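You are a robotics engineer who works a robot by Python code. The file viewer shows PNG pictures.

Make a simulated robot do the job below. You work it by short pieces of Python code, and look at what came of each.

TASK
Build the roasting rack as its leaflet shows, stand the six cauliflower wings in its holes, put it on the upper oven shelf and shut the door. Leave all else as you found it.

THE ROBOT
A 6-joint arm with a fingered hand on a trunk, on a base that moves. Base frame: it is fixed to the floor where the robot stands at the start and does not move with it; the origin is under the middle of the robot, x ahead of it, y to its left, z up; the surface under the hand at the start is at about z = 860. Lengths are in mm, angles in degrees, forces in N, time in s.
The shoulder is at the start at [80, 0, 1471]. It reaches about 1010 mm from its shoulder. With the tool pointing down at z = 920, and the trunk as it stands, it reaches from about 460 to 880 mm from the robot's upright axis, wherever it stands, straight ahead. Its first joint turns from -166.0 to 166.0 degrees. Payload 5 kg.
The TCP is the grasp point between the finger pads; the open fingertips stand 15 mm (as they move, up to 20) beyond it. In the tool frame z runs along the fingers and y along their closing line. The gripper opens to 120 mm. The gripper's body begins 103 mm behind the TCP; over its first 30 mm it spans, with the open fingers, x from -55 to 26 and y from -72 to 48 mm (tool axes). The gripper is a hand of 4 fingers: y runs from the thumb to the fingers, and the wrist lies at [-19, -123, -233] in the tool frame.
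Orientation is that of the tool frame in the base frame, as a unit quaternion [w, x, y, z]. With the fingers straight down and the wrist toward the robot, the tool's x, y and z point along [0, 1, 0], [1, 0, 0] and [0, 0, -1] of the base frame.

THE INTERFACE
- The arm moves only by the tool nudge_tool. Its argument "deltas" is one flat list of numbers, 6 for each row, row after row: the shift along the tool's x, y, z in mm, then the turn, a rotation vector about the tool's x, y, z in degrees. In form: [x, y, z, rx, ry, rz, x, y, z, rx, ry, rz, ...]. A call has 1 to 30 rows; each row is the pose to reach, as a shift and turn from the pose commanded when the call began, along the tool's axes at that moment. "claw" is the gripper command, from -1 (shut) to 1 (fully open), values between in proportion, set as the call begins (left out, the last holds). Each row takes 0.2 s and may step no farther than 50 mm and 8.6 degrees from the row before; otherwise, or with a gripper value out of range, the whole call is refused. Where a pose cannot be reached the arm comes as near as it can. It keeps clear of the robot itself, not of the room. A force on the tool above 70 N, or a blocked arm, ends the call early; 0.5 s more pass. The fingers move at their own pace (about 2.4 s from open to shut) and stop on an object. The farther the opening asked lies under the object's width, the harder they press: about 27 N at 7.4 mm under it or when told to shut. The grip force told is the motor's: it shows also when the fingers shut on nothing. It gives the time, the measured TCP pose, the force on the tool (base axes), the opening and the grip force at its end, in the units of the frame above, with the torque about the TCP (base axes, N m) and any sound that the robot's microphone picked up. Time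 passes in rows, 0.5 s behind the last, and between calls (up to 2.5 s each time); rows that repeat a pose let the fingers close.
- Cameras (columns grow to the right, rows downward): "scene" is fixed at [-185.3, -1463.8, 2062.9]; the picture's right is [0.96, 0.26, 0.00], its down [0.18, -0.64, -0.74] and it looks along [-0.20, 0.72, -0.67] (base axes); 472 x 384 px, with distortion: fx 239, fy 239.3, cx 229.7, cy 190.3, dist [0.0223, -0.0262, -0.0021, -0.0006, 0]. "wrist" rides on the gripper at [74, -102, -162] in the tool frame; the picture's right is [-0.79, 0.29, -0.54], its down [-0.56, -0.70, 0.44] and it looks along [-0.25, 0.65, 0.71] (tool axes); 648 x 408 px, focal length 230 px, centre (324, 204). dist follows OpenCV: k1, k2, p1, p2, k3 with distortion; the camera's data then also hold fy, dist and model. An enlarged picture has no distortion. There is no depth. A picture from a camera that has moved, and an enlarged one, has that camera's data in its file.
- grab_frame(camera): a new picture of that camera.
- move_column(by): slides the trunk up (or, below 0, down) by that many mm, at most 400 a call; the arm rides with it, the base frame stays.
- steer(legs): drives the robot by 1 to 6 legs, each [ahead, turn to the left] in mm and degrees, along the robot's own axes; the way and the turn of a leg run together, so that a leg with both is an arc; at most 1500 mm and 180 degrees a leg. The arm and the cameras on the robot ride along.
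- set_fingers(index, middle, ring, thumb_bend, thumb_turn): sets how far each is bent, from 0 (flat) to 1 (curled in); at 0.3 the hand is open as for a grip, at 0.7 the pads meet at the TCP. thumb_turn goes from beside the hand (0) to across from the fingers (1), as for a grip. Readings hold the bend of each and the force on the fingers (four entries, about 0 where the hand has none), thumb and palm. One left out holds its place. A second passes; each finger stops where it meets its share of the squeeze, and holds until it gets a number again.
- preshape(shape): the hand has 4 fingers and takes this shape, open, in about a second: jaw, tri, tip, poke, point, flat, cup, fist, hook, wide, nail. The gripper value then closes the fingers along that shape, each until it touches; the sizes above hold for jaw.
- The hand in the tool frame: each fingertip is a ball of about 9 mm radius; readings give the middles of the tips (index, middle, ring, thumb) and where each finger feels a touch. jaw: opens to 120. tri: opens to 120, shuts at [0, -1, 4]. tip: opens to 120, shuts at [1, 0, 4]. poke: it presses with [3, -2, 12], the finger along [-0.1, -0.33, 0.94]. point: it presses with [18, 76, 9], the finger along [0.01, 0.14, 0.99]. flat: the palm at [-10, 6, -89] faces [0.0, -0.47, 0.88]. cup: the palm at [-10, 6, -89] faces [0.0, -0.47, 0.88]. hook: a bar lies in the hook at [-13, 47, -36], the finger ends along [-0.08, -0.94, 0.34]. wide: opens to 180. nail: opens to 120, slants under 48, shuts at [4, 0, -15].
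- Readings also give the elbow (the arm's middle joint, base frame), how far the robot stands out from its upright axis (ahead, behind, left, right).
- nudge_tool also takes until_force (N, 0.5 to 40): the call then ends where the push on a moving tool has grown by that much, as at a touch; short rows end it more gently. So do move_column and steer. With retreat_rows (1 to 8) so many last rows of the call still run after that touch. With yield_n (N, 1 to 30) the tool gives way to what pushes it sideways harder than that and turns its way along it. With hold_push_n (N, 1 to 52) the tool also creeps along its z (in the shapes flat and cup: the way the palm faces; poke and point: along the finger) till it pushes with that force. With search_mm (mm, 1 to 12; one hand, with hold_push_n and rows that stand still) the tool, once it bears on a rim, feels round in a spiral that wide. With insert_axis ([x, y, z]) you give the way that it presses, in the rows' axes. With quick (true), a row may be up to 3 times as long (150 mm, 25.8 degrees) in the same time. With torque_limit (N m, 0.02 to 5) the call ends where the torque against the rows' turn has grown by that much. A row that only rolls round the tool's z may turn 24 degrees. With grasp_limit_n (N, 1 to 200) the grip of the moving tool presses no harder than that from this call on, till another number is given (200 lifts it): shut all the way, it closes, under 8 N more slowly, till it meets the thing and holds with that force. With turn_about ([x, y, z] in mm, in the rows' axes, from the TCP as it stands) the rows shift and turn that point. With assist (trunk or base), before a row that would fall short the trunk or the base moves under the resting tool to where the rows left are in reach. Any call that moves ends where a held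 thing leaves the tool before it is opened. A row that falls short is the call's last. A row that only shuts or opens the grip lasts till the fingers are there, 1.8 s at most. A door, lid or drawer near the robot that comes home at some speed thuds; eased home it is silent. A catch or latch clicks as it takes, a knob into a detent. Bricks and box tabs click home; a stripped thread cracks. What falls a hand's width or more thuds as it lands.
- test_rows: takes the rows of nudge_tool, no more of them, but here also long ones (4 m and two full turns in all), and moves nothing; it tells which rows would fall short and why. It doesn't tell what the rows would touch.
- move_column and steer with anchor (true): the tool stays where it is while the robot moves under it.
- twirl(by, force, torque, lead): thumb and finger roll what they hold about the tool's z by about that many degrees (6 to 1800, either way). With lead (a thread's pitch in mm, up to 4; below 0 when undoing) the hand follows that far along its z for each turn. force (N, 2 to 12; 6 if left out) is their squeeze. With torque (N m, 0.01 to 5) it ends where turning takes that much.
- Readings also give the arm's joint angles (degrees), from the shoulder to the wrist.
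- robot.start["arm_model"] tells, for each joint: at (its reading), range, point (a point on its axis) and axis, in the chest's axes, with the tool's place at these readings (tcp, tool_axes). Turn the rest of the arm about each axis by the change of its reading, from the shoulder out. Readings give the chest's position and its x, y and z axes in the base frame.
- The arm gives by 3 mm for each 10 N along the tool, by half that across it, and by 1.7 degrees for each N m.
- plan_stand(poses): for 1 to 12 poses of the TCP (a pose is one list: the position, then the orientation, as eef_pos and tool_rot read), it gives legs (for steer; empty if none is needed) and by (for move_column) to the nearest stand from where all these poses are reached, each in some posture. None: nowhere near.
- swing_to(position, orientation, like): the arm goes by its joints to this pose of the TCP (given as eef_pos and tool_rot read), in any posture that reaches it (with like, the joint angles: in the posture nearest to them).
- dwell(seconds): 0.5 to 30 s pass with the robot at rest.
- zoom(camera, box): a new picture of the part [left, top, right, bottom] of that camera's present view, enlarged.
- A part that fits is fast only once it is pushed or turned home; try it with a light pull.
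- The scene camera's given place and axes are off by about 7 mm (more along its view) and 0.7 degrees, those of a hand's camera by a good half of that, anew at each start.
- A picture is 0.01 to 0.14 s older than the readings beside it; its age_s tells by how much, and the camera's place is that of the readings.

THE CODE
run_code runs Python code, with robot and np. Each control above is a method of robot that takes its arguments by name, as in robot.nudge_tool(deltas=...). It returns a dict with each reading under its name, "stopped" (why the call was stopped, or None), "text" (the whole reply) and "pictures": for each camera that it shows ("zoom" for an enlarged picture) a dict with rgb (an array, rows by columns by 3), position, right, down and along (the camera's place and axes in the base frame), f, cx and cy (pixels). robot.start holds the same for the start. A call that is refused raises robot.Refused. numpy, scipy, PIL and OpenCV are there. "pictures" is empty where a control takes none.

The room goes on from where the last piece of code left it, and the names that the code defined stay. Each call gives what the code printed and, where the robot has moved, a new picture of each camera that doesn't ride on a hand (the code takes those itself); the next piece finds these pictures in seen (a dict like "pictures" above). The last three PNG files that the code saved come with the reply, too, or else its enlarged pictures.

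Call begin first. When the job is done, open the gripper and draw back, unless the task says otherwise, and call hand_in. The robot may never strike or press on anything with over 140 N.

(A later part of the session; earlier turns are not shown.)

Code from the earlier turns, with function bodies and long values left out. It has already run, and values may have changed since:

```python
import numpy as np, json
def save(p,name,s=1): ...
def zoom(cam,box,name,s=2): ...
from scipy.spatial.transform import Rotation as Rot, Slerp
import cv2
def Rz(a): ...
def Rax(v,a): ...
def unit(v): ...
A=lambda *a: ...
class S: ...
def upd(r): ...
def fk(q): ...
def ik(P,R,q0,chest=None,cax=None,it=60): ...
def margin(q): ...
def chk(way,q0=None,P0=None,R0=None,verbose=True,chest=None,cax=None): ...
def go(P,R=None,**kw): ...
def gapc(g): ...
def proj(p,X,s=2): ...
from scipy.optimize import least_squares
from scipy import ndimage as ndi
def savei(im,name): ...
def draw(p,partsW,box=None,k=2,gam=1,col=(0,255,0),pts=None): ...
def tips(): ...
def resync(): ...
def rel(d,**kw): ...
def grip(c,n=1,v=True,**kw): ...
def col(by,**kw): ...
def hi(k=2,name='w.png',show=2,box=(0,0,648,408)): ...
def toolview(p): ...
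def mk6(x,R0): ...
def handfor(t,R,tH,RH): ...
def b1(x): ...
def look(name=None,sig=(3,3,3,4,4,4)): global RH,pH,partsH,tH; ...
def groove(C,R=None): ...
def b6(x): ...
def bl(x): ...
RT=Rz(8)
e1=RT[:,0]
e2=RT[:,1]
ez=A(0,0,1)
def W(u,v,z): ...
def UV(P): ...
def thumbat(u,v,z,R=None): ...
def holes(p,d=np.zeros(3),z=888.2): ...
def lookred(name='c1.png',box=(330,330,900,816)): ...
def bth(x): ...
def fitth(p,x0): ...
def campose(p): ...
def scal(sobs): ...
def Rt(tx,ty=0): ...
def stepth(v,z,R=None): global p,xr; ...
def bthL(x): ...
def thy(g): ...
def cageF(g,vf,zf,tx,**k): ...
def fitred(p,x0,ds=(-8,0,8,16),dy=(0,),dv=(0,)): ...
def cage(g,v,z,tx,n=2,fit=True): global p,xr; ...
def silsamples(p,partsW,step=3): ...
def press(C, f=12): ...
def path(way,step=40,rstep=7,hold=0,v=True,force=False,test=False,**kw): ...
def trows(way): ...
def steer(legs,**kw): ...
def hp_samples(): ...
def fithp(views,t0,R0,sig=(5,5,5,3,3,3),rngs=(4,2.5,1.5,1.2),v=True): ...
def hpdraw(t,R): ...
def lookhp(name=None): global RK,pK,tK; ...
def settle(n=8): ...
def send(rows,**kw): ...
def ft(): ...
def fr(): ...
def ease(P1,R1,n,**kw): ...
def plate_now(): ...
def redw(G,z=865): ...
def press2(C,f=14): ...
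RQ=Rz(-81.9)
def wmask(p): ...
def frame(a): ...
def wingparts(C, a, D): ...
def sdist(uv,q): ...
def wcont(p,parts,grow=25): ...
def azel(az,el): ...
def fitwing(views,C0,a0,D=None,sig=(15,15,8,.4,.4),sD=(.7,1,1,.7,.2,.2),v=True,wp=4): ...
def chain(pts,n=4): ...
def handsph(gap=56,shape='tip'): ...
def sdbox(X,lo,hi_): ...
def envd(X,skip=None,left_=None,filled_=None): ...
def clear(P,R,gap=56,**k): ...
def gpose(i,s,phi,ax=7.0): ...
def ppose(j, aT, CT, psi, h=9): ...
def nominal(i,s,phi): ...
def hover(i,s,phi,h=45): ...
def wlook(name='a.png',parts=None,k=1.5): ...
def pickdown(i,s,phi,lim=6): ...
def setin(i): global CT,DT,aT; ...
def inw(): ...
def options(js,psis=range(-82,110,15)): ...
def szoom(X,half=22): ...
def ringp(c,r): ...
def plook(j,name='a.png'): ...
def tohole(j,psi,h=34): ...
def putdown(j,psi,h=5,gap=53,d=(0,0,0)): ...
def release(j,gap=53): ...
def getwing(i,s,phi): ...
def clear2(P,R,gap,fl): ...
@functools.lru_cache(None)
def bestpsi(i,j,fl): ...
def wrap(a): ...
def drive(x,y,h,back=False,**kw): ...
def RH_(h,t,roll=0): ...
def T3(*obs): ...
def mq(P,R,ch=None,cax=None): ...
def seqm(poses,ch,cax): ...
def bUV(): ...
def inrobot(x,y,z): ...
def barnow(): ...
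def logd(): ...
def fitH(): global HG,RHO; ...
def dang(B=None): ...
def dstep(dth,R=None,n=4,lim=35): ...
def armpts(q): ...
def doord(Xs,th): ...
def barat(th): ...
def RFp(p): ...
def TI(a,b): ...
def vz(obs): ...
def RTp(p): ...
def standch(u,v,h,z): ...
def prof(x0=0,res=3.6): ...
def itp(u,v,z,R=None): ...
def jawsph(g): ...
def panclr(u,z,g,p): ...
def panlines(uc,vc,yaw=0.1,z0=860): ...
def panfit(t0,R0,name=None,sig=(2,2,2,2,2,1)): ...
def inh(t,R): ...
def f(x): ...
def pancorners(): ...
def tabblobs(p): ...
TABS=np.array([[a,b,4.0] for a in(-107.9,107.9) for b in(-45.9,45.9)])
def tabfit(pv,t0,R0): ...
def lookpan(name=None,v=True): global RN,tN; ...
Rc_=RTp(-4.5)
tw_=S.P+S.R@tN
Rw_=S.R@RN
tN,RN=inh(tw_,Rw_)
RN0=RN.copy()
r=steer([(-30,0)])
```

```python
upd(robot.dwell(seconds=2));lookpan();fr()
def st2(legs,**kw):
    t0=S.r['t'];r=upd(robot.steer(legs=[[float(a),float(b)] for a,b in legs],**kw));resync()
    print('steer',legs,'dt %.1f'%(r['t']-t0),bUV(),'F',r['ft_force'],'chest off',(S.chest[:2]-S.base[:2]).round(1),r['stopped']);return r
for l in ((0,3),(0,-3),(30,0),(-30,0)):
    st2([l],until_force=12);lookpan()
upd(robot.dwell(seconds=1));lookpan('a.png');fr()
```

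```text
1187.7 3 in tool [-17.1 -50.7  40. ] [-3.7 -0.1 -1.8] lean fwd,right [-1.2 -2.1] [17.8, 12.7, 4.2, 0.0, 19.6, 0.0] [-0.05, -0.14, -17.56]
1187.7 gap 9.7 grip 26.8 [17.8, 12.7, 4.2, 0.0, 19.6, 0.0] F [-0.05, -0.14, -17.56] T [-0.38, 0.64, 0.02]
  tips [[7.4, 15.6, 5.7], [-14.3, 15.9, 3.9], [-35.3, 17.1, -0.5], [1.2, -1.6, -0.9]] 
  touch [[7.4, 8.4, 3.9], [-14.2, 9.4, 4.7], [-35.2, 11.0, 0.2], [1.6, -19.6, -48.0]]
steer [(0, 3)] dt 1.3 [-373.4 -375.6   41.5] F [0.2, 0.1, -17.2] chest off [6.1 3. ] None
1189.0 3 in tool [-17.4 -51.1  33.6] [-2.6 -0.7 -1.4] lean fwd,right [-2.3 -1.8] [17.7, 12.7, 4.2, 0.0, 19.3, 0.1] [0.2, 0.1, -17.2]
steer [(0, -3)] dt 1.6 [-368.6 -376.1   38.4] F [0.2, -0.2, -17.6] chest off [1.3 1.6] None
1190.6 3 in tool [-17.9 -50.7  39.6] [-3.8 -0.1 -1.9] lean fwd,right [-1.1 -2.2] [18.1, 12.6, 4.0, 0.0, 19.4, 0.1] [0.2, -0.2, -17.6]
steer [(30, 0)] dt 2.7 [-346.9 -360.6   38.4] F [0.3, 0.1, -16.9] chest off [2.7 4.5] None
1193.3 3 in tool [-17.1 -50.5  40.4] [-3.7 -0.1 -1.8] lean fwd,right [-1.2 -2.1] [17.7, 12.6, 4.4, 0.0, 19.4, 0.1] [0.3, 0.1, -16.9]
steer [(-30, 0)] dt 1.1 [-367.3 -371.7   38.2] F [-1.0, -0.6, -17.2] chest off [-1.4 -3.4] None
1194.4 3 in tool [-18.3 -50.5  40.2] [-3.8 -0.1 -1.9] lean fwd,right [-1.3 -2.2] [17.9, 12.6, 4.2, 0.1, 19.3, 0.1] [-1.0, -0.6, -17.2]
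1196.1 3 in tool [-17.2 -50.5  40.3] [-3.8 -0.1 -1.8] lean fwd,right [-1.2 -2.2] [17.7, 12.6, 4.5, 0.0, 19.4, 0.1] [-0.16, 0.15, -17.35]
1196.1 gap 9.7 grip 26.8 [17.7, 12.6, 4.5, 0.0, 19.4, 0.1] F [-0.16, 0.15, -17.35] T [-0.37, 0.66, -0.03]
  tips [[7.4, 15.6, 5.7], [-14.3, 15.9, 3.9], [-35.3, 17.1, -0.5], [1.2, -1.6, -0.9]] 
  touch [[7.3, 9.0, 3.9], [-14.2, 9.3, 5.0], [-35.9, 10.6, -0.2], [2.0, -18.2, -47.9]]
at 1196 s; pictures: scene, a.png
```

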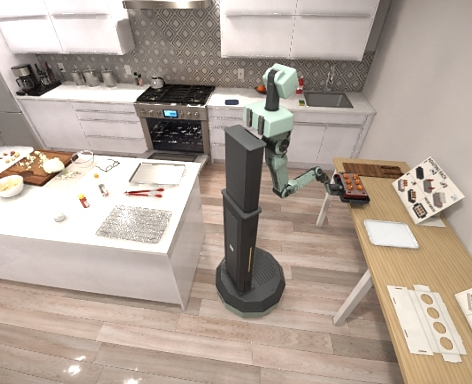

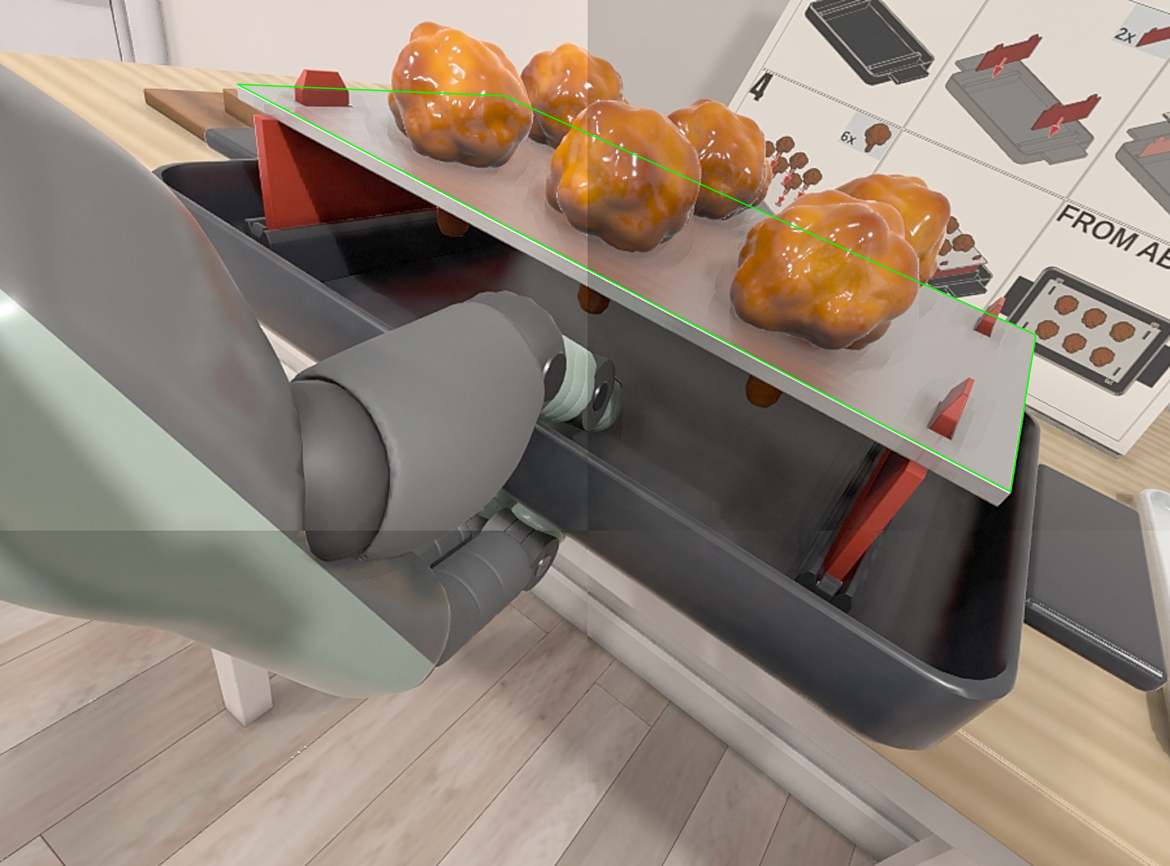

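```python
r=ease(S.Pc,Rax(e1,1.5)@S.Rc,4);lookpan()
r=col(105,until_force=12);lookpan()
RLV=Rz(-8)@S.Rc   # hand orientation that keeps the pan level, for heading 0
def Rcar(h): return Rz(h+8)@RLV
for (u,v,h) in ((-700,900,150),(-700,860,150),(-715,900,170)):
    for z in (880,950,1020):
        ch,cax=standch(u,v,h,z);q=A(0,20,0,90,-50,-80,-120);o=[]
        for vv in (1080,1200,1300,1385):
            q,e=ik(W(-1385,vv,520),Rcar(90),q,ch,cax);p_,r_,pts,_=fk(q);ap=ch+pts@cax.T;seg=np.array(chain([ap[2],ap[3],ap[4]],6))
            o.append((round(e),round(margin(q)),int(q[1]),int(q[3]),int(doord(seg,75).min()-65)))
        print((u,v,h,z),o,q.round(0))
```

```text
1197.3 3 in tool [-16.8 -50.5  40.5] [-3.8  0.1 -1.7] lean fwd,right [-1.3 -0.8] [18.1, 12.6, 4.4, 0.0, 19.4, 0.1] [-0.1, -0.1, -16.5]
t 1204.5 P [ 257.6   21.2 1014.9] err [ 1.7  0.9 -3.1] [-0.4  -0.07 -0.06] F [  0.6   0.7 -16.8] T [-0.38, 0.68, -0.04] gap 9.7 grip 27.4 q [  -6.   12.    0.   81.  -40.  -57. -124.] stop None {'touch': [[6.6, 10.4, 5.2], [-14.6, 11.2, 5.1], [-36.3, 10.9, 0.1], [2.1, -17.8, -49.1]]}
1204.5 3 in tool [-16.3 -49.8  40.7] [-4.2  0.3 -1.3] lean fwd,right [-0.8 -0.4] [18.3, 12.3, 4.5, 0.1, 19.3, 0.0] [0.6, 0.7, -16.8]
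(-700, 900, 150, 880) [(0, 11, 41, 63, 168), (0, 19, 40, 65, 178), (0, 27, 42, 60, 202), (0, 35, 46, 52, 232)] [ -11.   47.    0.   53.  -49.  -80. -108.]
(-700, 900, 150, 950) [(0, 18, 40, 52, 213), (0, 26, 39, 54, 221), (0, 34, 42, 49, 246), (0, 37, 47, 38, 282)] [-11.  48.   0.  39. -51. -72. -98.]
(-700, 900, 150, 1020) [(0, 27, 44, 33, 227), (0, 35, 42, 37, 240), (0, 26, 46, 28, 266), (13, 0, 59, 2, 293)] [-11.  60.   0.   2. -60. -57. -76.]
(-700, 860, 150, 880) [(0, 14, 40, 64, 165), (0, 22, 40, 64, 176), (0, 31, 44, 57, 205), (0, 39, 50, 46, 241)] [  -8.   50.    0.   46.  -48.  -76. -108.]
(-700, 860, 150, 950) [(0, 20, 39, 54, 209), (0, 29, 40, 53, 219), (0, 38, 44, 45, 250), (0, 26, 53, 28, 288)] [ -8.  53.   0.  28. -52. -66. -96.]
(-700, 860, 150, 1020) [(0, 29, 42, 36, 227), (0, 33, 43, 35, 240), (0, 10, 54, 11, 266), (24, 20, 51, 22, 298)] [ -8.  51.   0.  22. -54. -60. -90.]
(-715, 900, 170, 880) [(0, 10, 36, 71, 153), (0, 19, 36, 72, 163), (0, 27, 39, 66, 188), (0, 35, 43, 58, 220)] [  12.   44.    0.   58.  -47.  -80. -112.]
(-715, 900, 170, 950) [(0, 17, 35, 62, 195), (0, 26, 35, 62, 204), (0, 34, 38, 56, 231), (0, 43, 44, 46, 265)] [  12.   44.    0.   46.  -50.  -72. -103.]
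(-715, 900, 170, 1020) [(0, 25, 36, 48, 227), (0, 34, 36, 48, 240), (0, 39, 40, 40, 266), (0, 15, 52, 16, 288)] [ 12.  53.   0.  17. -57. -59. -85.]
at 1204 s; pictures: scene, 2060_zoom.png, 2061_zoom.png, 2062_zoom.png
```

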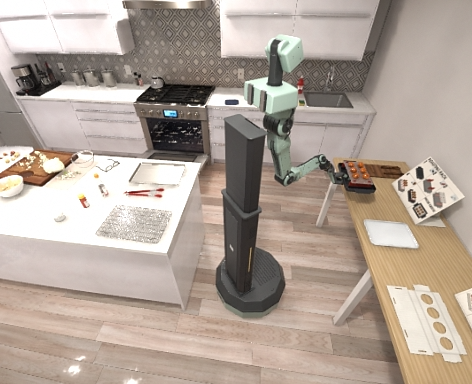

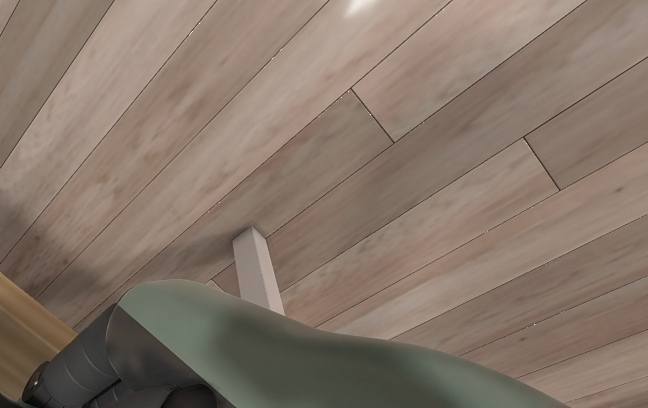

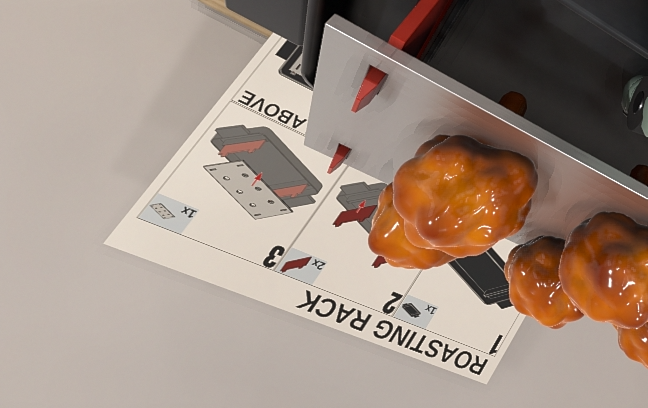

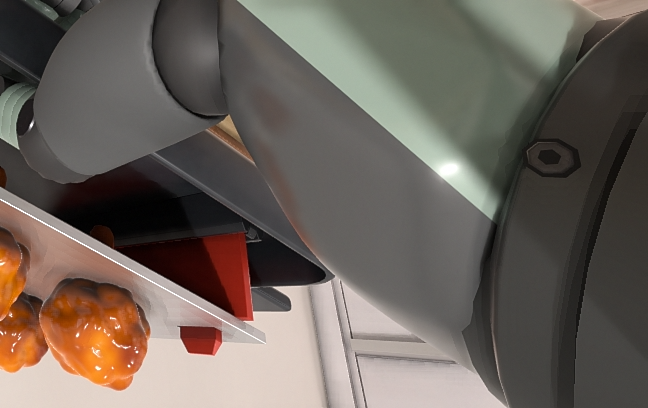

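```python
sh=S.chest+S.cax[:,0]*80;d=S.Pc-sh;d[2]=0
P=A(sh[0],sh[1],1040)+Rz(27)@d*(595/np.linalg.norm(d));R=Rz(27)@S.Rc
print(chk([(P,R)]),trows([(P,R)]))
ease(P,R,26);lookpan()
st2([(0,84.6-bUV()[2])],until_force=12);lookpan()
st2([(335,0)],until_force=12);lookpan('a.png');fr()
```

```text
chk err 0.0 margin 45 jump 4 [ -34.39    5.37    0.     94.11  -38.3   -62.63 -127.49]
(0.004935552504833472, 44.50679885858678, np.float64(3.687307235291496), array([ -34.39,    5.37,    0.  ,   94.11,  -38.3 ,  -62.63, -127.49])) (True, 'every row is in reach')
1209.9 3 in tool [-16.4 -49.5  40.5] [-4.1  0.3 -1.4] lean fwd,right [-0.6 -0.5] [18.1, 12.5, 4.8, 0.1, 19.6, 0.0] [-1.1, -0.2, -17.9]
steer [(0, np.float64(46.39999999999999))] dt 6.9 [-370.9 -374.4   84.6] F [-0.7, -0.1, -17.7] chest off [1.1 1.7] None
1216.8 3 in tool [-15.7 -49.   41.6] [-4.6  0.7 -1. ] lean fwd,right [-0.2  0.3] [18.5, 12.5, 4.7, 0.0, 19.5, 0.0] [-0.7, -0.1, -17.7]
steer [(335, 0)] dt 22.7 [-334.8  -39.8   85.2] F [0.6, -0.5, -17.3] chest off [-4.2 -0.1] None
1239.5 3 in tool [-15.5 -49.2  40.1] [-4.1  0.8 -0.8] lean fwd,right [-0.7  0.3] [18.7, 12.3, 4.7, 0.0, 19.5, 0.0] [0.6, -0.5, -17.3]
1239.5 gap 9.7 grip 27.0 [18.7, 12.3, 4.7, 0.0, 19.5, 0.0] F [0.6, -0.5, -17.3] T [-0.76, -0.09, 0.04]
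  tips [[7.6, 16.2, 5.0], [-14.2, 17.2, 6.2], [-35.3, 17.1, -0.5], [1.0, -0.6, -0.7]] 
  touch [[6.8, 11.1, 4.6], [-14.0, 11.3, 6.4], [-36.4, 12.4, -0.1], [1.9, -18.0, -47.8]]
at 1240 s; pictures: scene, a.png
```

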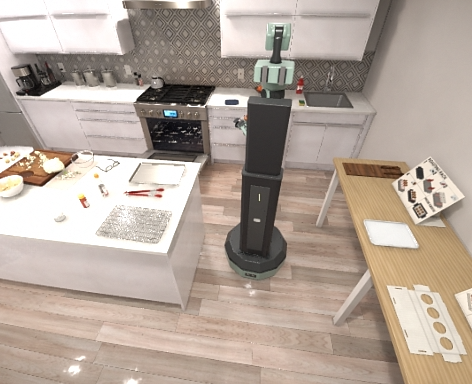

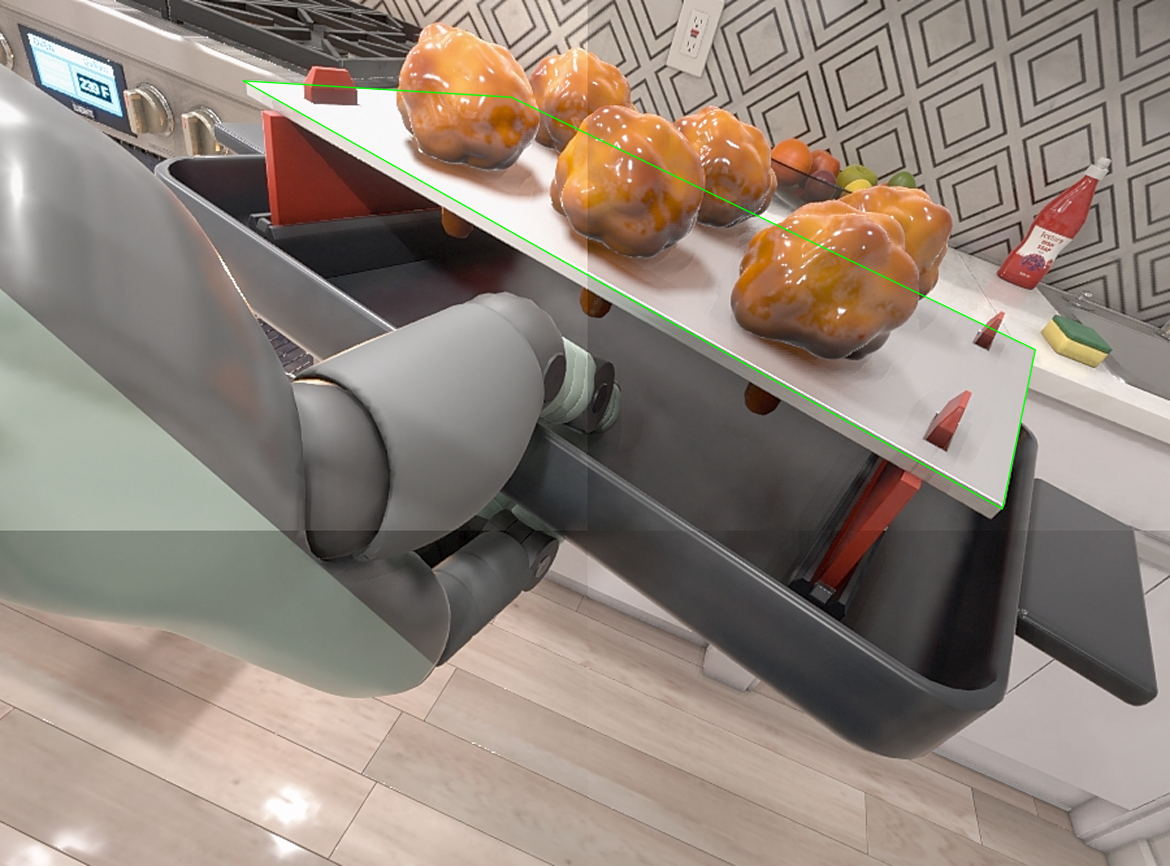

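```python
def okpan(): return abs(S.tilt).max()<4 and not S.r['stopped']
st2([(340,0)],until_force=12);lookpan()
if okpan(): st2([(314,32.4)],until_force=12);lookpan()
if okpan(): st2([(314,150-bUV()[2])],until_force=12);lookpan()
lookpan('a.png');fr();print(UV(S.P))
```

```text
steer [(340, 0)] dt 14.3 [-311.  299.   85.] F [0.3, 0.7, -17.4] chest off [2.9 3.8] None
1253.8 3 in tool [-15.1 -49.1  40.1] [-4.1  0.9 -0.6] lean fwd,right [-0.7  0.4] [18.6, 12.4, 4.8, 0.0, 19.4, 0.0] [0.3, 0.7, -17.4]
steer [(314, 32.4)] dt 14.1 [-366.2  601.3  117. ] F [-0.1, 0.8, -17.1] chest off [-3.5  6. ] None
1267.9 3 in tool [-14.5 -48.7  40.7] [-4.9  1.4 -0.5] lean fwd,right [0.1 0.8] [18.8, 12.5, 5.3, 0.1, 20.5, 0.0] [-0.1, 0.8, -17.1]
steer [(314, np.float64(33.0))] dt 12.0 [-580.3  828.8  150. ] F [0.6, 0.4, -17.3] chest off [-2.5  2.2] None
1279.9 3 in tool [-14.3 -48.5  40.8] [-4.8  1.4 -0.2] lean fwd,right [-0.1  0.9] [18.9, 12.2, 4.7, 0.0, 19.6, 0.0] [0.6, 0.4, -17.3]
1279.9 3 in tool [-14.3 -48.5  40.9] [-4.8  1.4 -0.2] lean fwd,right [-0.1  1. ] [18.9, 12.2, 4.7, 0.0, 19.6, 0.0] [0.6, 0.4, -17.3]
1279.9 gap 9.9 grip 27.4 [18.9, 12.2, 4.7, 0.0, 19.6, 0.0] F [0.6, 0.4, -17.3] T [-0.2, -0.77, 0.01]
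  tips [[6.9, 17.1, 4.6], [-13.6, 18.4, 6.1], [-35.8, 17.7, 1.2], [0.6, -0.6, -2.2]] 
  touch [[6.8, 11.7, 4.8], [-13.9, 11.4, 6.5], [-35.5, 12.2, 0.6], [0.9, 6.8, -1.4]]
[-1231.01  1004.3   1035.2 ]
at 1280 s; pictures: scene, a.png
```

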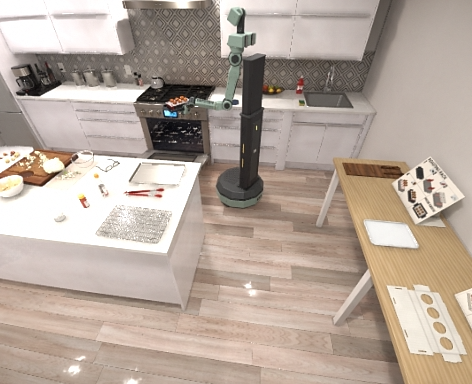

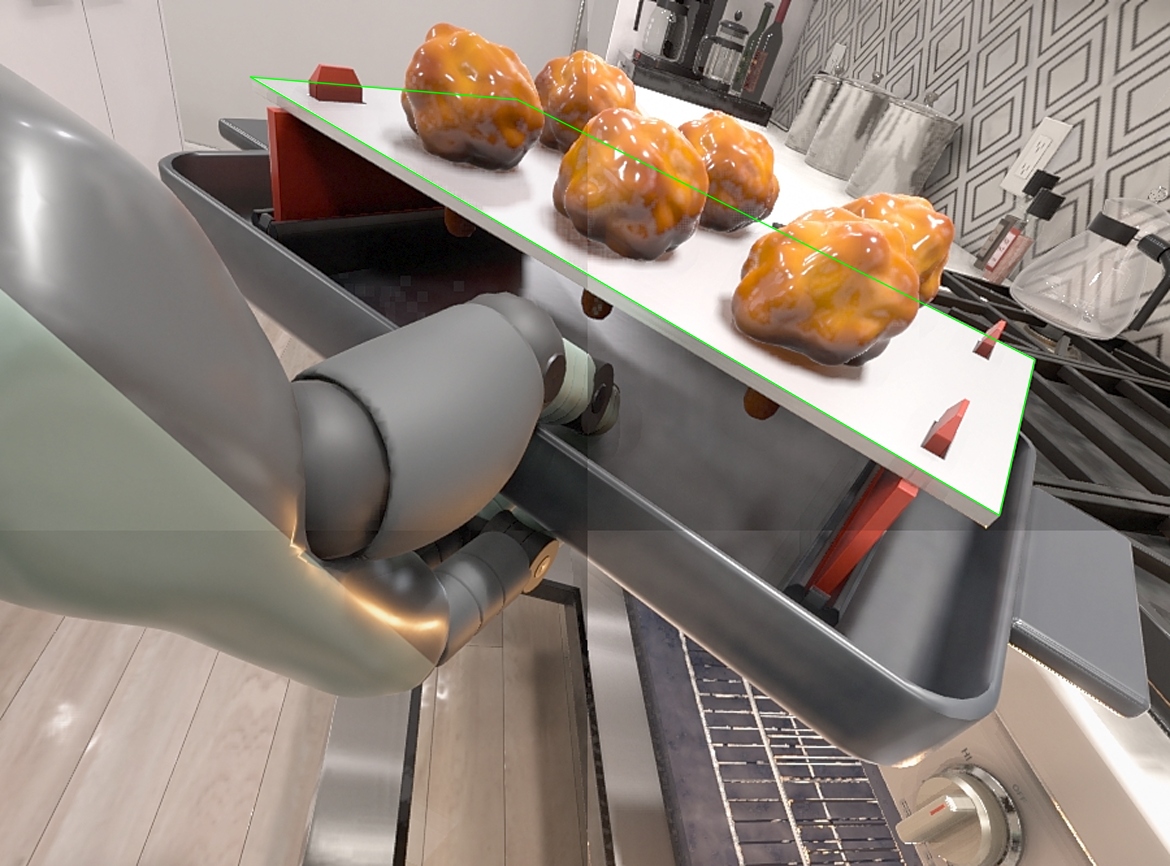

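```python
st2([(135,0)],until_force=12);lookpan()
def panhead():
    R=S.R@RN;a=R[:,0]@RT;return wrap(np.degrees(np.arctan2(a[1],a[0])))
def level(R,head=None,gain=1.0,back=0.0):
    # hand orientation that makes the pan level (leaning 'back' degrees toward the hand) with its long side along e1
    up=R@RN[:,2];hz=unit(R[:,2]*A(1,1,0));tgt=unit(ez-hz*np.radians(back))
    R=Rot.from_rotvec(gain*np.cross(up,tgt)).as_matrix()@R
    if head is not None:
        a=(R@RN[:,0])@RT;ang_=np.degrees(np.arctan2(a[1],a[0]));R=Rz((head-ang_+90)%180-90)@R
    return R
R=level(S.Rc,0,0.8,0.5);print(R[:,2]@RT)
P=W(-1385,1085,1125)
print(chk([(P,R)]),trows([(P,R)]))
ease(P,R,30);lookpan('a.png');print(UV(S.P),pancorners())
```

```text
steer [(135, 0)] dt 7.8 [-697.6  896.1  149.9] F [-0.2, 0.1, -17.9] chest off [-1.7  2.2] None
1287.7 3 in tool [-14.1 -48.5  41.1] [-4.8  1.5 -0.1] lean fwd,right [-0.1  1. ] [19.0, 12.3, 4.7, 0.0, 19.6, 0.1] [-0.2, 0.1, -17.9]
[-0.03  1.   -0.01]
chk err 0.0 margin 18 jump 9 [-37.94  40.28   0.    53.96 -52.52 -96.82 -89.1 ]
(0.04263101127960718, 18.179366931953894, np.float64(9.017594725296874), array([-37.94,  40.28,   0.  ,  53.96, -52.52, -96.82, -89.1 ])) (True, 'every row is in reach')
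1294.9 3 in tool [-13.5 -48.2  41.1] [-5.   1.8  0.3] lean fwd,right [0.  0.8] [19.0, 12.0, 4.7, 0.1, 19.5, 0.0] [0.5, 0.2, -17.0]
[-1383.83  1085.96  1125.4 ] [[-1539.  1041.  1115.]
 [-1538.  1217.  1115.]
 [-1259.  1038.  1111.]
 [-1258.  1214.  1111.]]
at 1295 s; pictures: scene, a.png
```

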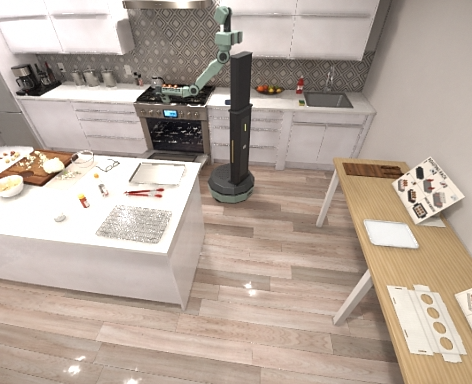

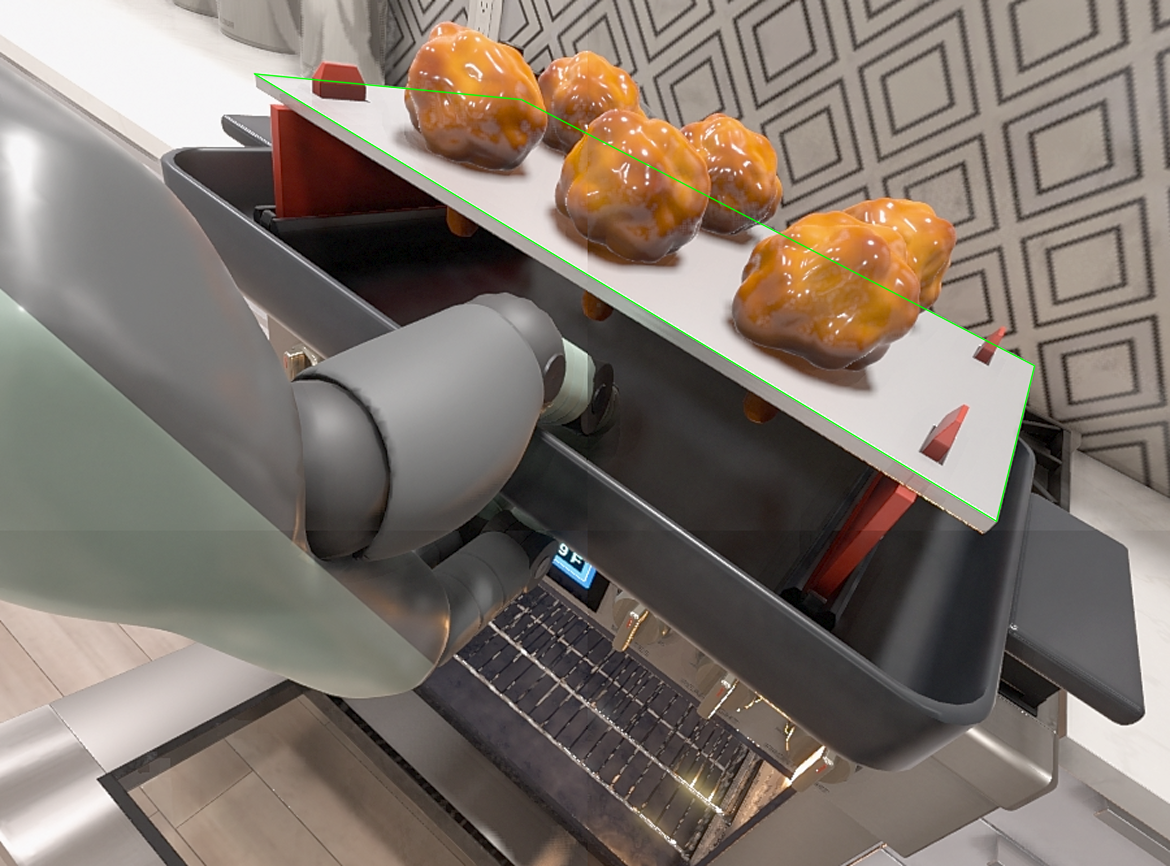

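```python
r=col(-290,until_force=10);lookpan()
if okpan(): r=col(-293,until_force=10);lookpan()
print(UV(S.P),pancorners(),UV(A(*S.r['elbow'])))
p=hi(2,None)
shelf=[np.array([W(u,v,501.5) for u in(-1865,-1169) for v in(1404,1862)]),np.array([W(u,1385,z) for u in(-1881,-1156) for z in(274,670)])]
savei(cv2.rotate(draw(p,shelf,(0,0,1296,816),1,0.8),cv2.ROTATE_180),'a.png')
z=zoom('scene',(125,95,225,176),'b.png',2)
```

```text
t 1313.6 P [-1519.5   882.3   835.4] err [1.02 1.11 0.4 ] [-0.28  0.22 -0.2 ] F [ -0.1   0.4 -15.8] T [-0.68, -0.37, -0.02] gap 9.9 grip 26.4 q [-38.  40.   0.  55. -53. -97. -89.] stop None {'touch': [[6.9, 11.5, 5.6], [-14.1, 12.2, 5.8], [-37.3, 12.2, 1.0], [0.7, 8.5, -2.3]]}
1313.6 3 in tool [-13.1 -48.1  40.8] [-5.4  2.3  0.4] lean fwd,right [0.1 0.5] [18.9, 12.1, 4.6, 0.0, 19.4, 0.0] [-0.1, 0.4, -15.8]
t 1332.5 P [-1518.8   880.4   542. ] err [1.02 1.11 0.4 ] [-0.28  0.22 -0.2 ] F [ -0.4   0.  -17. ] T [-0.66, -0.35, 0.03] gap 9.9 grip 26.9 q [-38.  40.   0.  54. -53. -97. -89.] stop None {'touch': [[7.3, 12.5, 4.7], [-14.6, 12.3, 5.2], [-36.0, 11.9, 1.3], [0.6, 8.3, -1.6]]}
1332.5 3 in tool [-12.  -47.9  41.6] [-5.4  3.   0.8] lean fwd,right [0.1 1. ] [18.8, 12.2, 4.7, 0.1, 19.3, 0.0] [-0.4, 0.0, -17.0]
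[-1381.49  1083.21   542.  ] [[-1538.  1041.   532.]
 [-1532.  1217.   532.]
 [-1258.  1033.   527.]
 [-1253.  1209.   527.]] [-1050.68   897.76   682.1 ]
at 1333 s; pictures: scene, a.png, b.png
```

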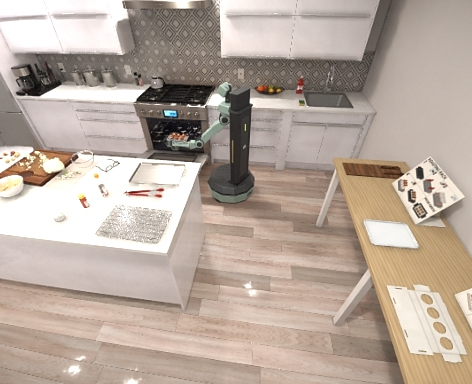

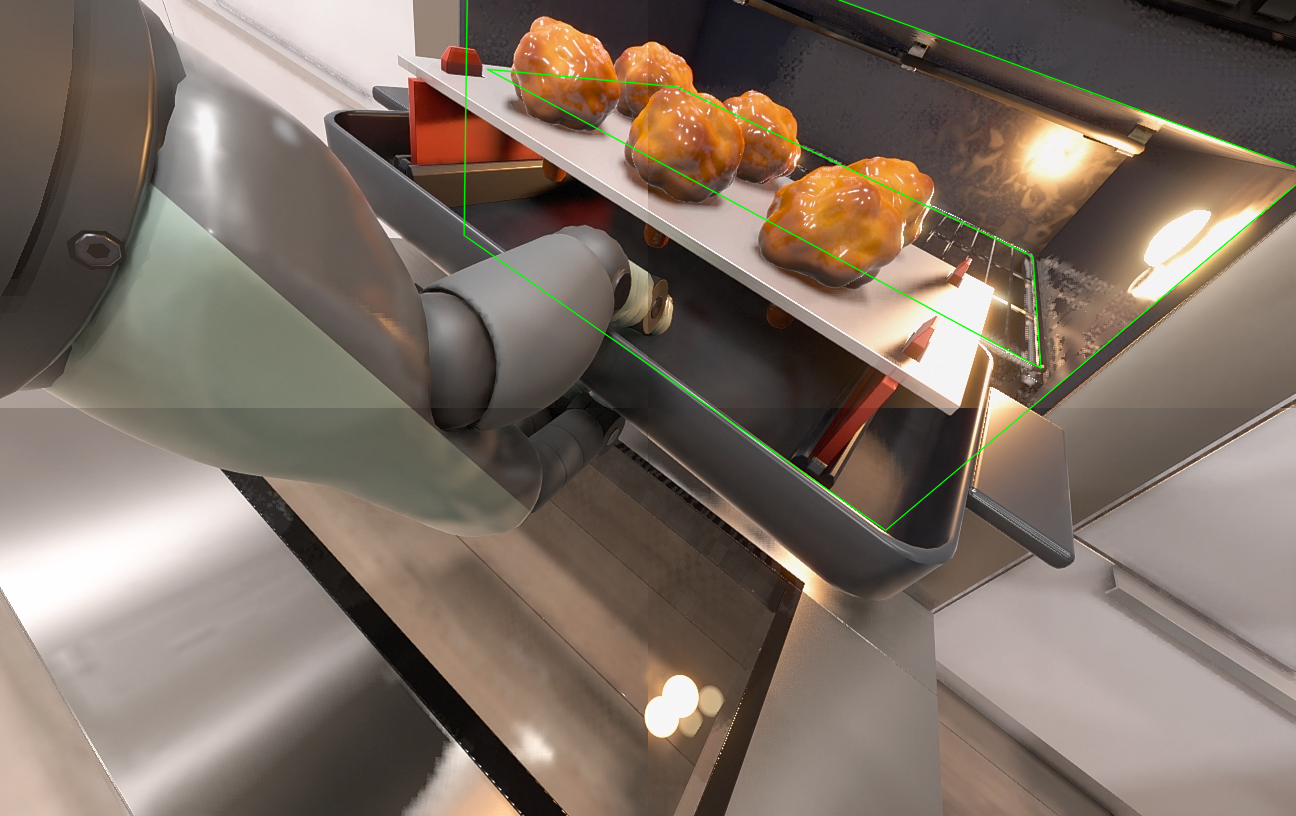

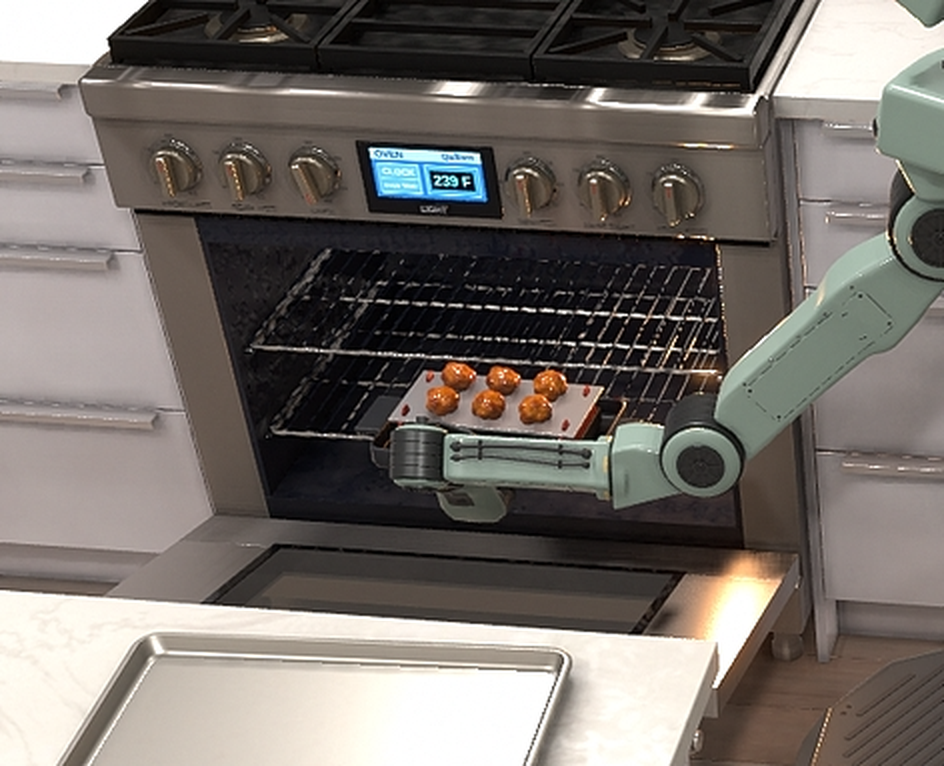

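```python
def pgo(vc,zb,n,uc=-1400,back=0.3,gain=0.8,**kw):
    R=level(S.Rc@S.R.T@S.R,0,gain,back);cen=tN+RN@A(0,0,-60)
    P=W(uc,vc,zb)-R@cen;return ease(P,R,n,**kw)
resync()
pgo(1330,526,22);lookpan();print(UV(S.P),pancorners())
if okpan():
    pgo(1412,520,12);lookpan();print(UV(S.P),pancorners())
if okpan():
    pgo(1412,508,8,until_force=4);lookpan();print(UV(S.P),pancorners(),S.r['stopped'])
print((tips()@RT).round(1))
p=hi(2,None);savei(cv2.rotate(draw(p,shelf[:1],(0,0,1296,816),1,0.8),cv2.ROTATE_180),'a.png')
z=szoom(W(-1400,1400,530),30);save(z,'b.png',2)
```

```text
1338.3 3 in tool [-12.2 -47.8  41.6] [-5.6  3.   0.7] lean fwd,right [0.1 0.1] [18.8, 12.2, 5.0, 0.0, 19.5, 0.0] [0.1, 0.6, -17.4]
[-1386.56  1292.15   537.4 ] [[-1541.  1245.   525.]
 [-1542.  1421.   525.]
 [-1261.  1246.   525.]
 [-1262.  1422.   524.]]
1341.1 3 in tool [-12.4 -47.9  37.8] [-5.2  2.9  0.7] lean fwd,right [-0.2  0.1] [19.1, 12.0, 4.5, 0.0, 19.1, 0.0] [-0.1, 0.2, -17.7]
[-1386.73  1373.56   532.  ] [[-1541.  1322.   519.]
 [-1542.  1498.   520.]
 [-1261.  1324.   519.]
 [-1262.  1500.   519.]]
1343.4 3 in tool [-12.9 -48.4  37.7] [-3.7  2.2  0.3] lean fwd,right [-1.8 -0.2] [19.0, 12.2, 4.6, 0.1, 19.3, 0.1] [-0.8, 0.5, -18.0]
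[-1385.58  1376.73   521.2 ] [[-1539.  1326.   506.]
 [-1542.  1501.   512.]
 [-1259.  1330.   507.]
 [-1262.  1506.   513.]] None
[[-1378.9  1381.6   504.1]
 [-1399.5  1381.9   502.7]
 [-1421.4  1375.7   503.5]
 [-1384.8  1374.6   521.8]]
at 1343 s; pictures: scene, a.png, b.png
```

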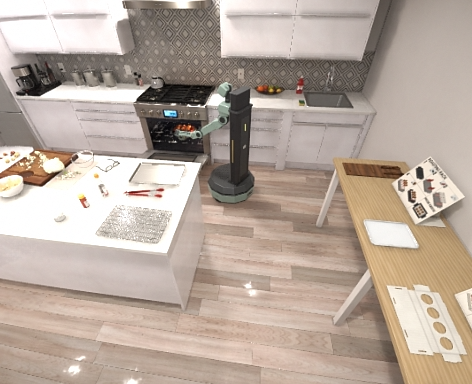

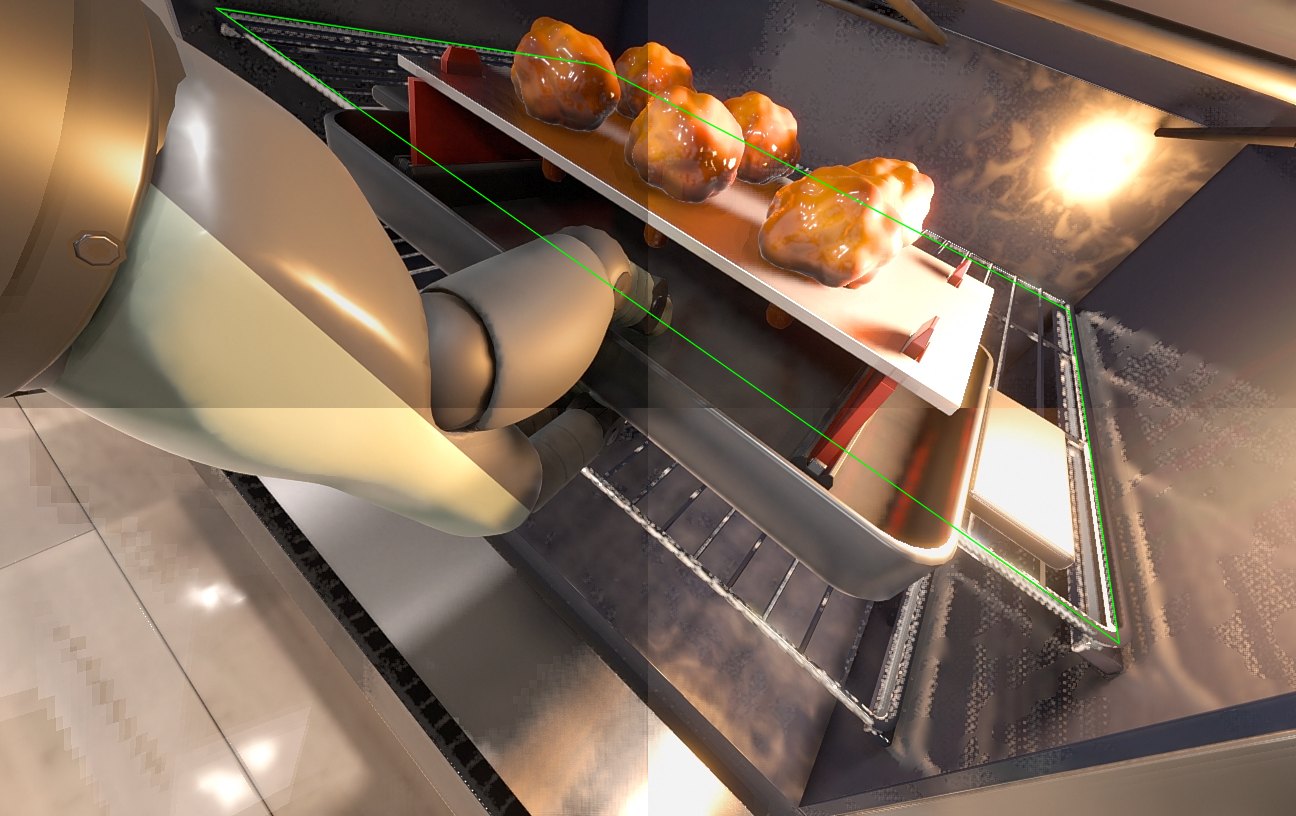

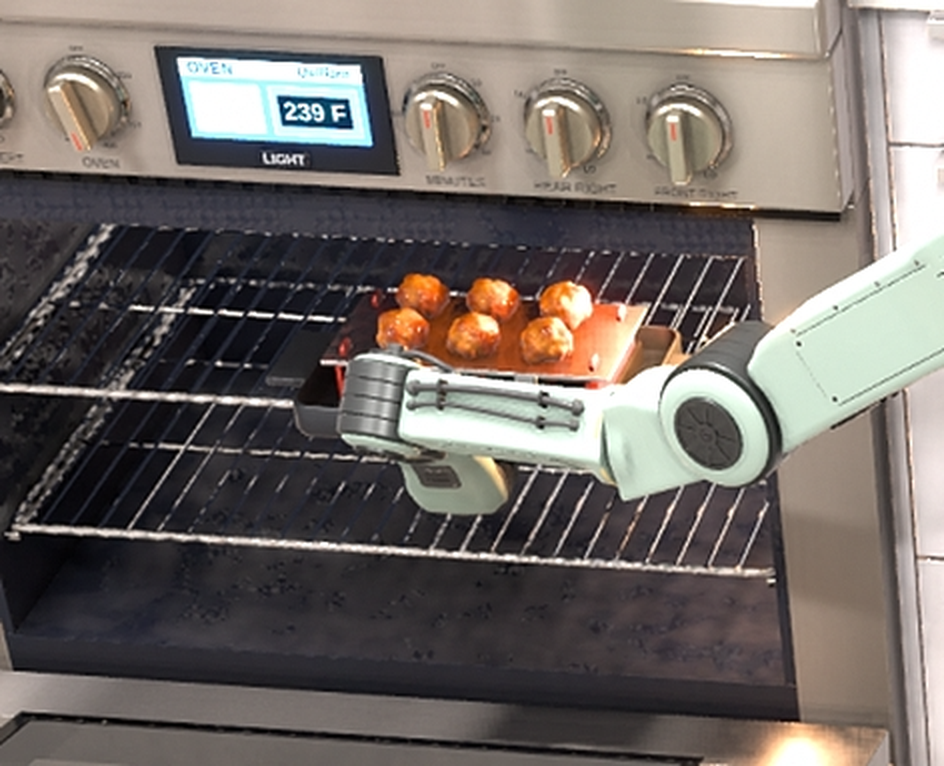

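```python
tN=A(-12.2,-47.8,41.6);RN=Rot.from_rotvec(np.radians([-5.6,3.0,0.7])).as_matrix()@RN0
resync();S.learn=False
def dw(s=0.5):
    upd(robot.dwell(seconds=s));print(S.r['t'],UV(S.P).round(1),'F',(np.array(S.r['mean force'])@RT).round(1),'T',(np.array(S.r['wrist_torque'])@RT).round(2),S.r['finger forces'])
r=rel((0,0,-5),step=1.5,until_force=3,v=False);print(r['stopped']);dw()
r=rel(e2*8,step=1,until_force=2,v=False);print(r['stopped']);dw();print((tips()@RT).round(1),pancorners())
for k in range(6):
    rel((0,0,-2.5),step=1.3,v=False);dw()
    if S.r['mean force'][2]>-4: break
fr()
p=hi(2,None);savei(cv2.rotate(draw(p,shelf[:1],(0,0,1296,816),1,0.8),cv2.ROTATE_180),'a.png')
```

```text
None
1345.4 [-1386.3  1376.9   517.1] F [  0.1  -0.  -17.2] T [-0.69 -0.27 -0.01] [18.9, 12.2, 4.8, 0.1, 19.3, 0.0]
None
1347.7 [-1387.4  1383.9   516.6] F [  0.1  -0.  -17.2] T [-0.68 -0.25 -0.01] [18.9, 12.1, 4.6, 0.1, 19.3, 0.0]
[[-1380.8  1388.7   499.5]
 [-1401.3  1389.    498.1]
 [-1423.2  1382.9   498.9]
 [-1386.7  1381.7   517.2]] [[-1542.  1337.   505.]
 [-1542.  1513.   505.]
 [-1262.  1337.   504.]
 [-1262.  1513.   503.]]
1349.2 [-1385.9  1384.6   514.2] F [  0.1  -0.3 -15.7] T [-0.6  -0.28  0.  ] [18.3, 11.7, 4.7, 0.0, 19.2, 0.0]
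1350.4 [-1385.9  1384.5   513.8] F [ -1.2  -0.6 -11.2] T [-0.57 -0.26  0.  ] [16.1, 10.5, 4.2, 0.0, 20.3, 0.1]
1351.5 [-1387.2  1384.5   511.3] F [ 1.5 -1.9 -6.2] T [-0.5  -0.25 -0.05] [15.1, 9.6, 3.7, 0.0, 22.4, 0.1]
1352.7 [-1388.1  1383.5   511. ] F [-0.9 -0.6  0.1] T [-0.37 -0.19 -0.01] [13.0, 7.9, 2.9, 0.1, 24.5, 0.0]
1352.7 gap 9.6 grip 26.6 [13.0, 7.9, 2.9, 0.1, 24.5, 0.0] F [-0.8, -0.67, 0.11] T [-0.34, -0.24, -0.01]
  tips [[7.5, 14.9, 4.9], [-13.7, 16.1, 5.9], [-36.1, 17.5, 0.7], [0.9, -1.3, -0.5]] 
  touch [[6.2, 9.1, 4.9], [-13.6, 9.3, 5.1], [-36.4, 10.4, 0.3], [1.2, 5.1, -0.3]]
at 1353 s; pictures: scene, a.png
```

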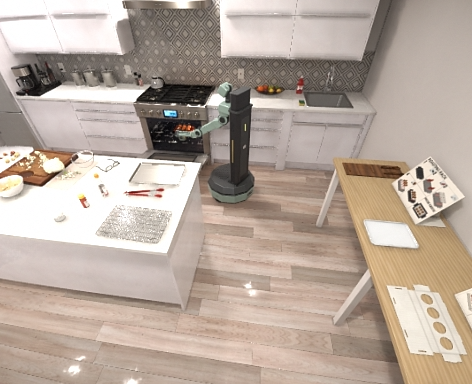

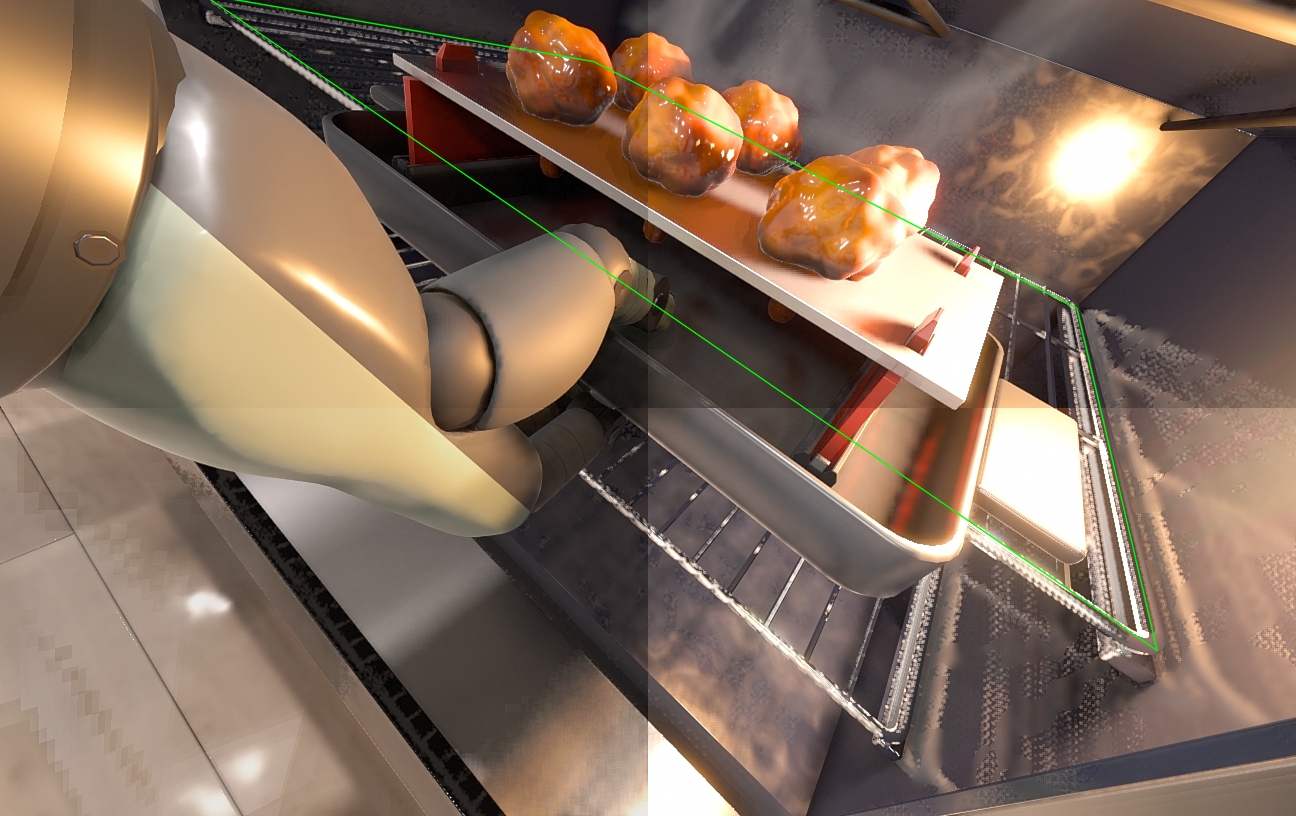

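```python
print('pitch',np.degrees(np.arcsin(S.R[2,2])),S.R[:,2]@RT,S.R[:,0]@RT)
resync();R_=S.Rc.copy();u0,v0,_=UV(S.P)
grip(gapc(8),3,v=False);dw()
grip(gapc(14),3,v=False);dw()
go(W(u0,v0-1,507.5),R_,step=1.5,v=False);grip(gapc(22),3,v=False);dw();fr()
p=hi(2,None);savei(cv2.rotate(draw(p,shelf[:1],(0,0,1296,816),1,0.8),cv2.ROTATE_180),'a.png')
pt=np.degrees(np.arcsin(S.R[2,2]))
for a in ((270,863,22),(268,860,32),(266,858,40),(258,861,40),(248,865,40),(238,871,40),(228,874,40),(215,874,40)): print(a,panclr(*a,pt))
```

```text
pitch 0.09689602687803367 [-0.06  1.    0.  ] [ 1.    0.06 -0.  ]
1355.1 [-1386.4  1386.1   512. ] F [ 0.4 -0.2 -6.5] T [-0.48 -0.13  0.  ] [7.5, 5.7, 1.6, 0.1, 9.0, 0.0]
1358.4 [-1385.8  1385.2   511. ] F [0.8 0.7 0.7] T [-0.03 -0.03 -0.02] [0.0, 0.0, 0.1, 0.0, 0.8, 0.0]
1361.6 [-1387.5  1385.1   505.8] F [0.  0.2 0. ] T [0.02 0.02 0.01] [0.0, 0.0, 0.1, 0.0, 0.0, 0.1]
1361.6 gap 22.2 grip 0.0 [0.0, 0.0, 0.1, 0.0, 0.0, 0.1] F [-0.01, 0.16, 0.05] T [0.02, 0.02, 0.01]
  tips [[7.4, 19.7, 5.1], [-13.2, 20.2, 5.0], [-35.0, 21.3, -0.4], [0.3, -22.2, 4.4]] 
  touch None
(270, 863, 22) {'t-wall': 2.0, 'f-floor': 7.7, 'f-table': -0.8}
(268, 860, 32) {'t-wall': 2.1, 'f-table': 1.3}
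(266, 858, 40) {'t-wall': 2.4, 't-plate': 7.4, 'f-table': 3.3}
(258, 861, 40) {'t-wall': 3.9, 't-plate': 7.4}
(248, 865, 40) {'t-wall': 5.7}
(238, 871, 40) {'t-plate': 7.0}
(228, 874, 40) {'t-wall': 7.7, 'f-wall': 7.8, 'f-floor': 5.7}
(215, 874, 40) {'t-wall': 6.0, 'f-wall': 5.8, 'f-floor': 5.8}
at 1362 s; pictures: scene, a.png
```

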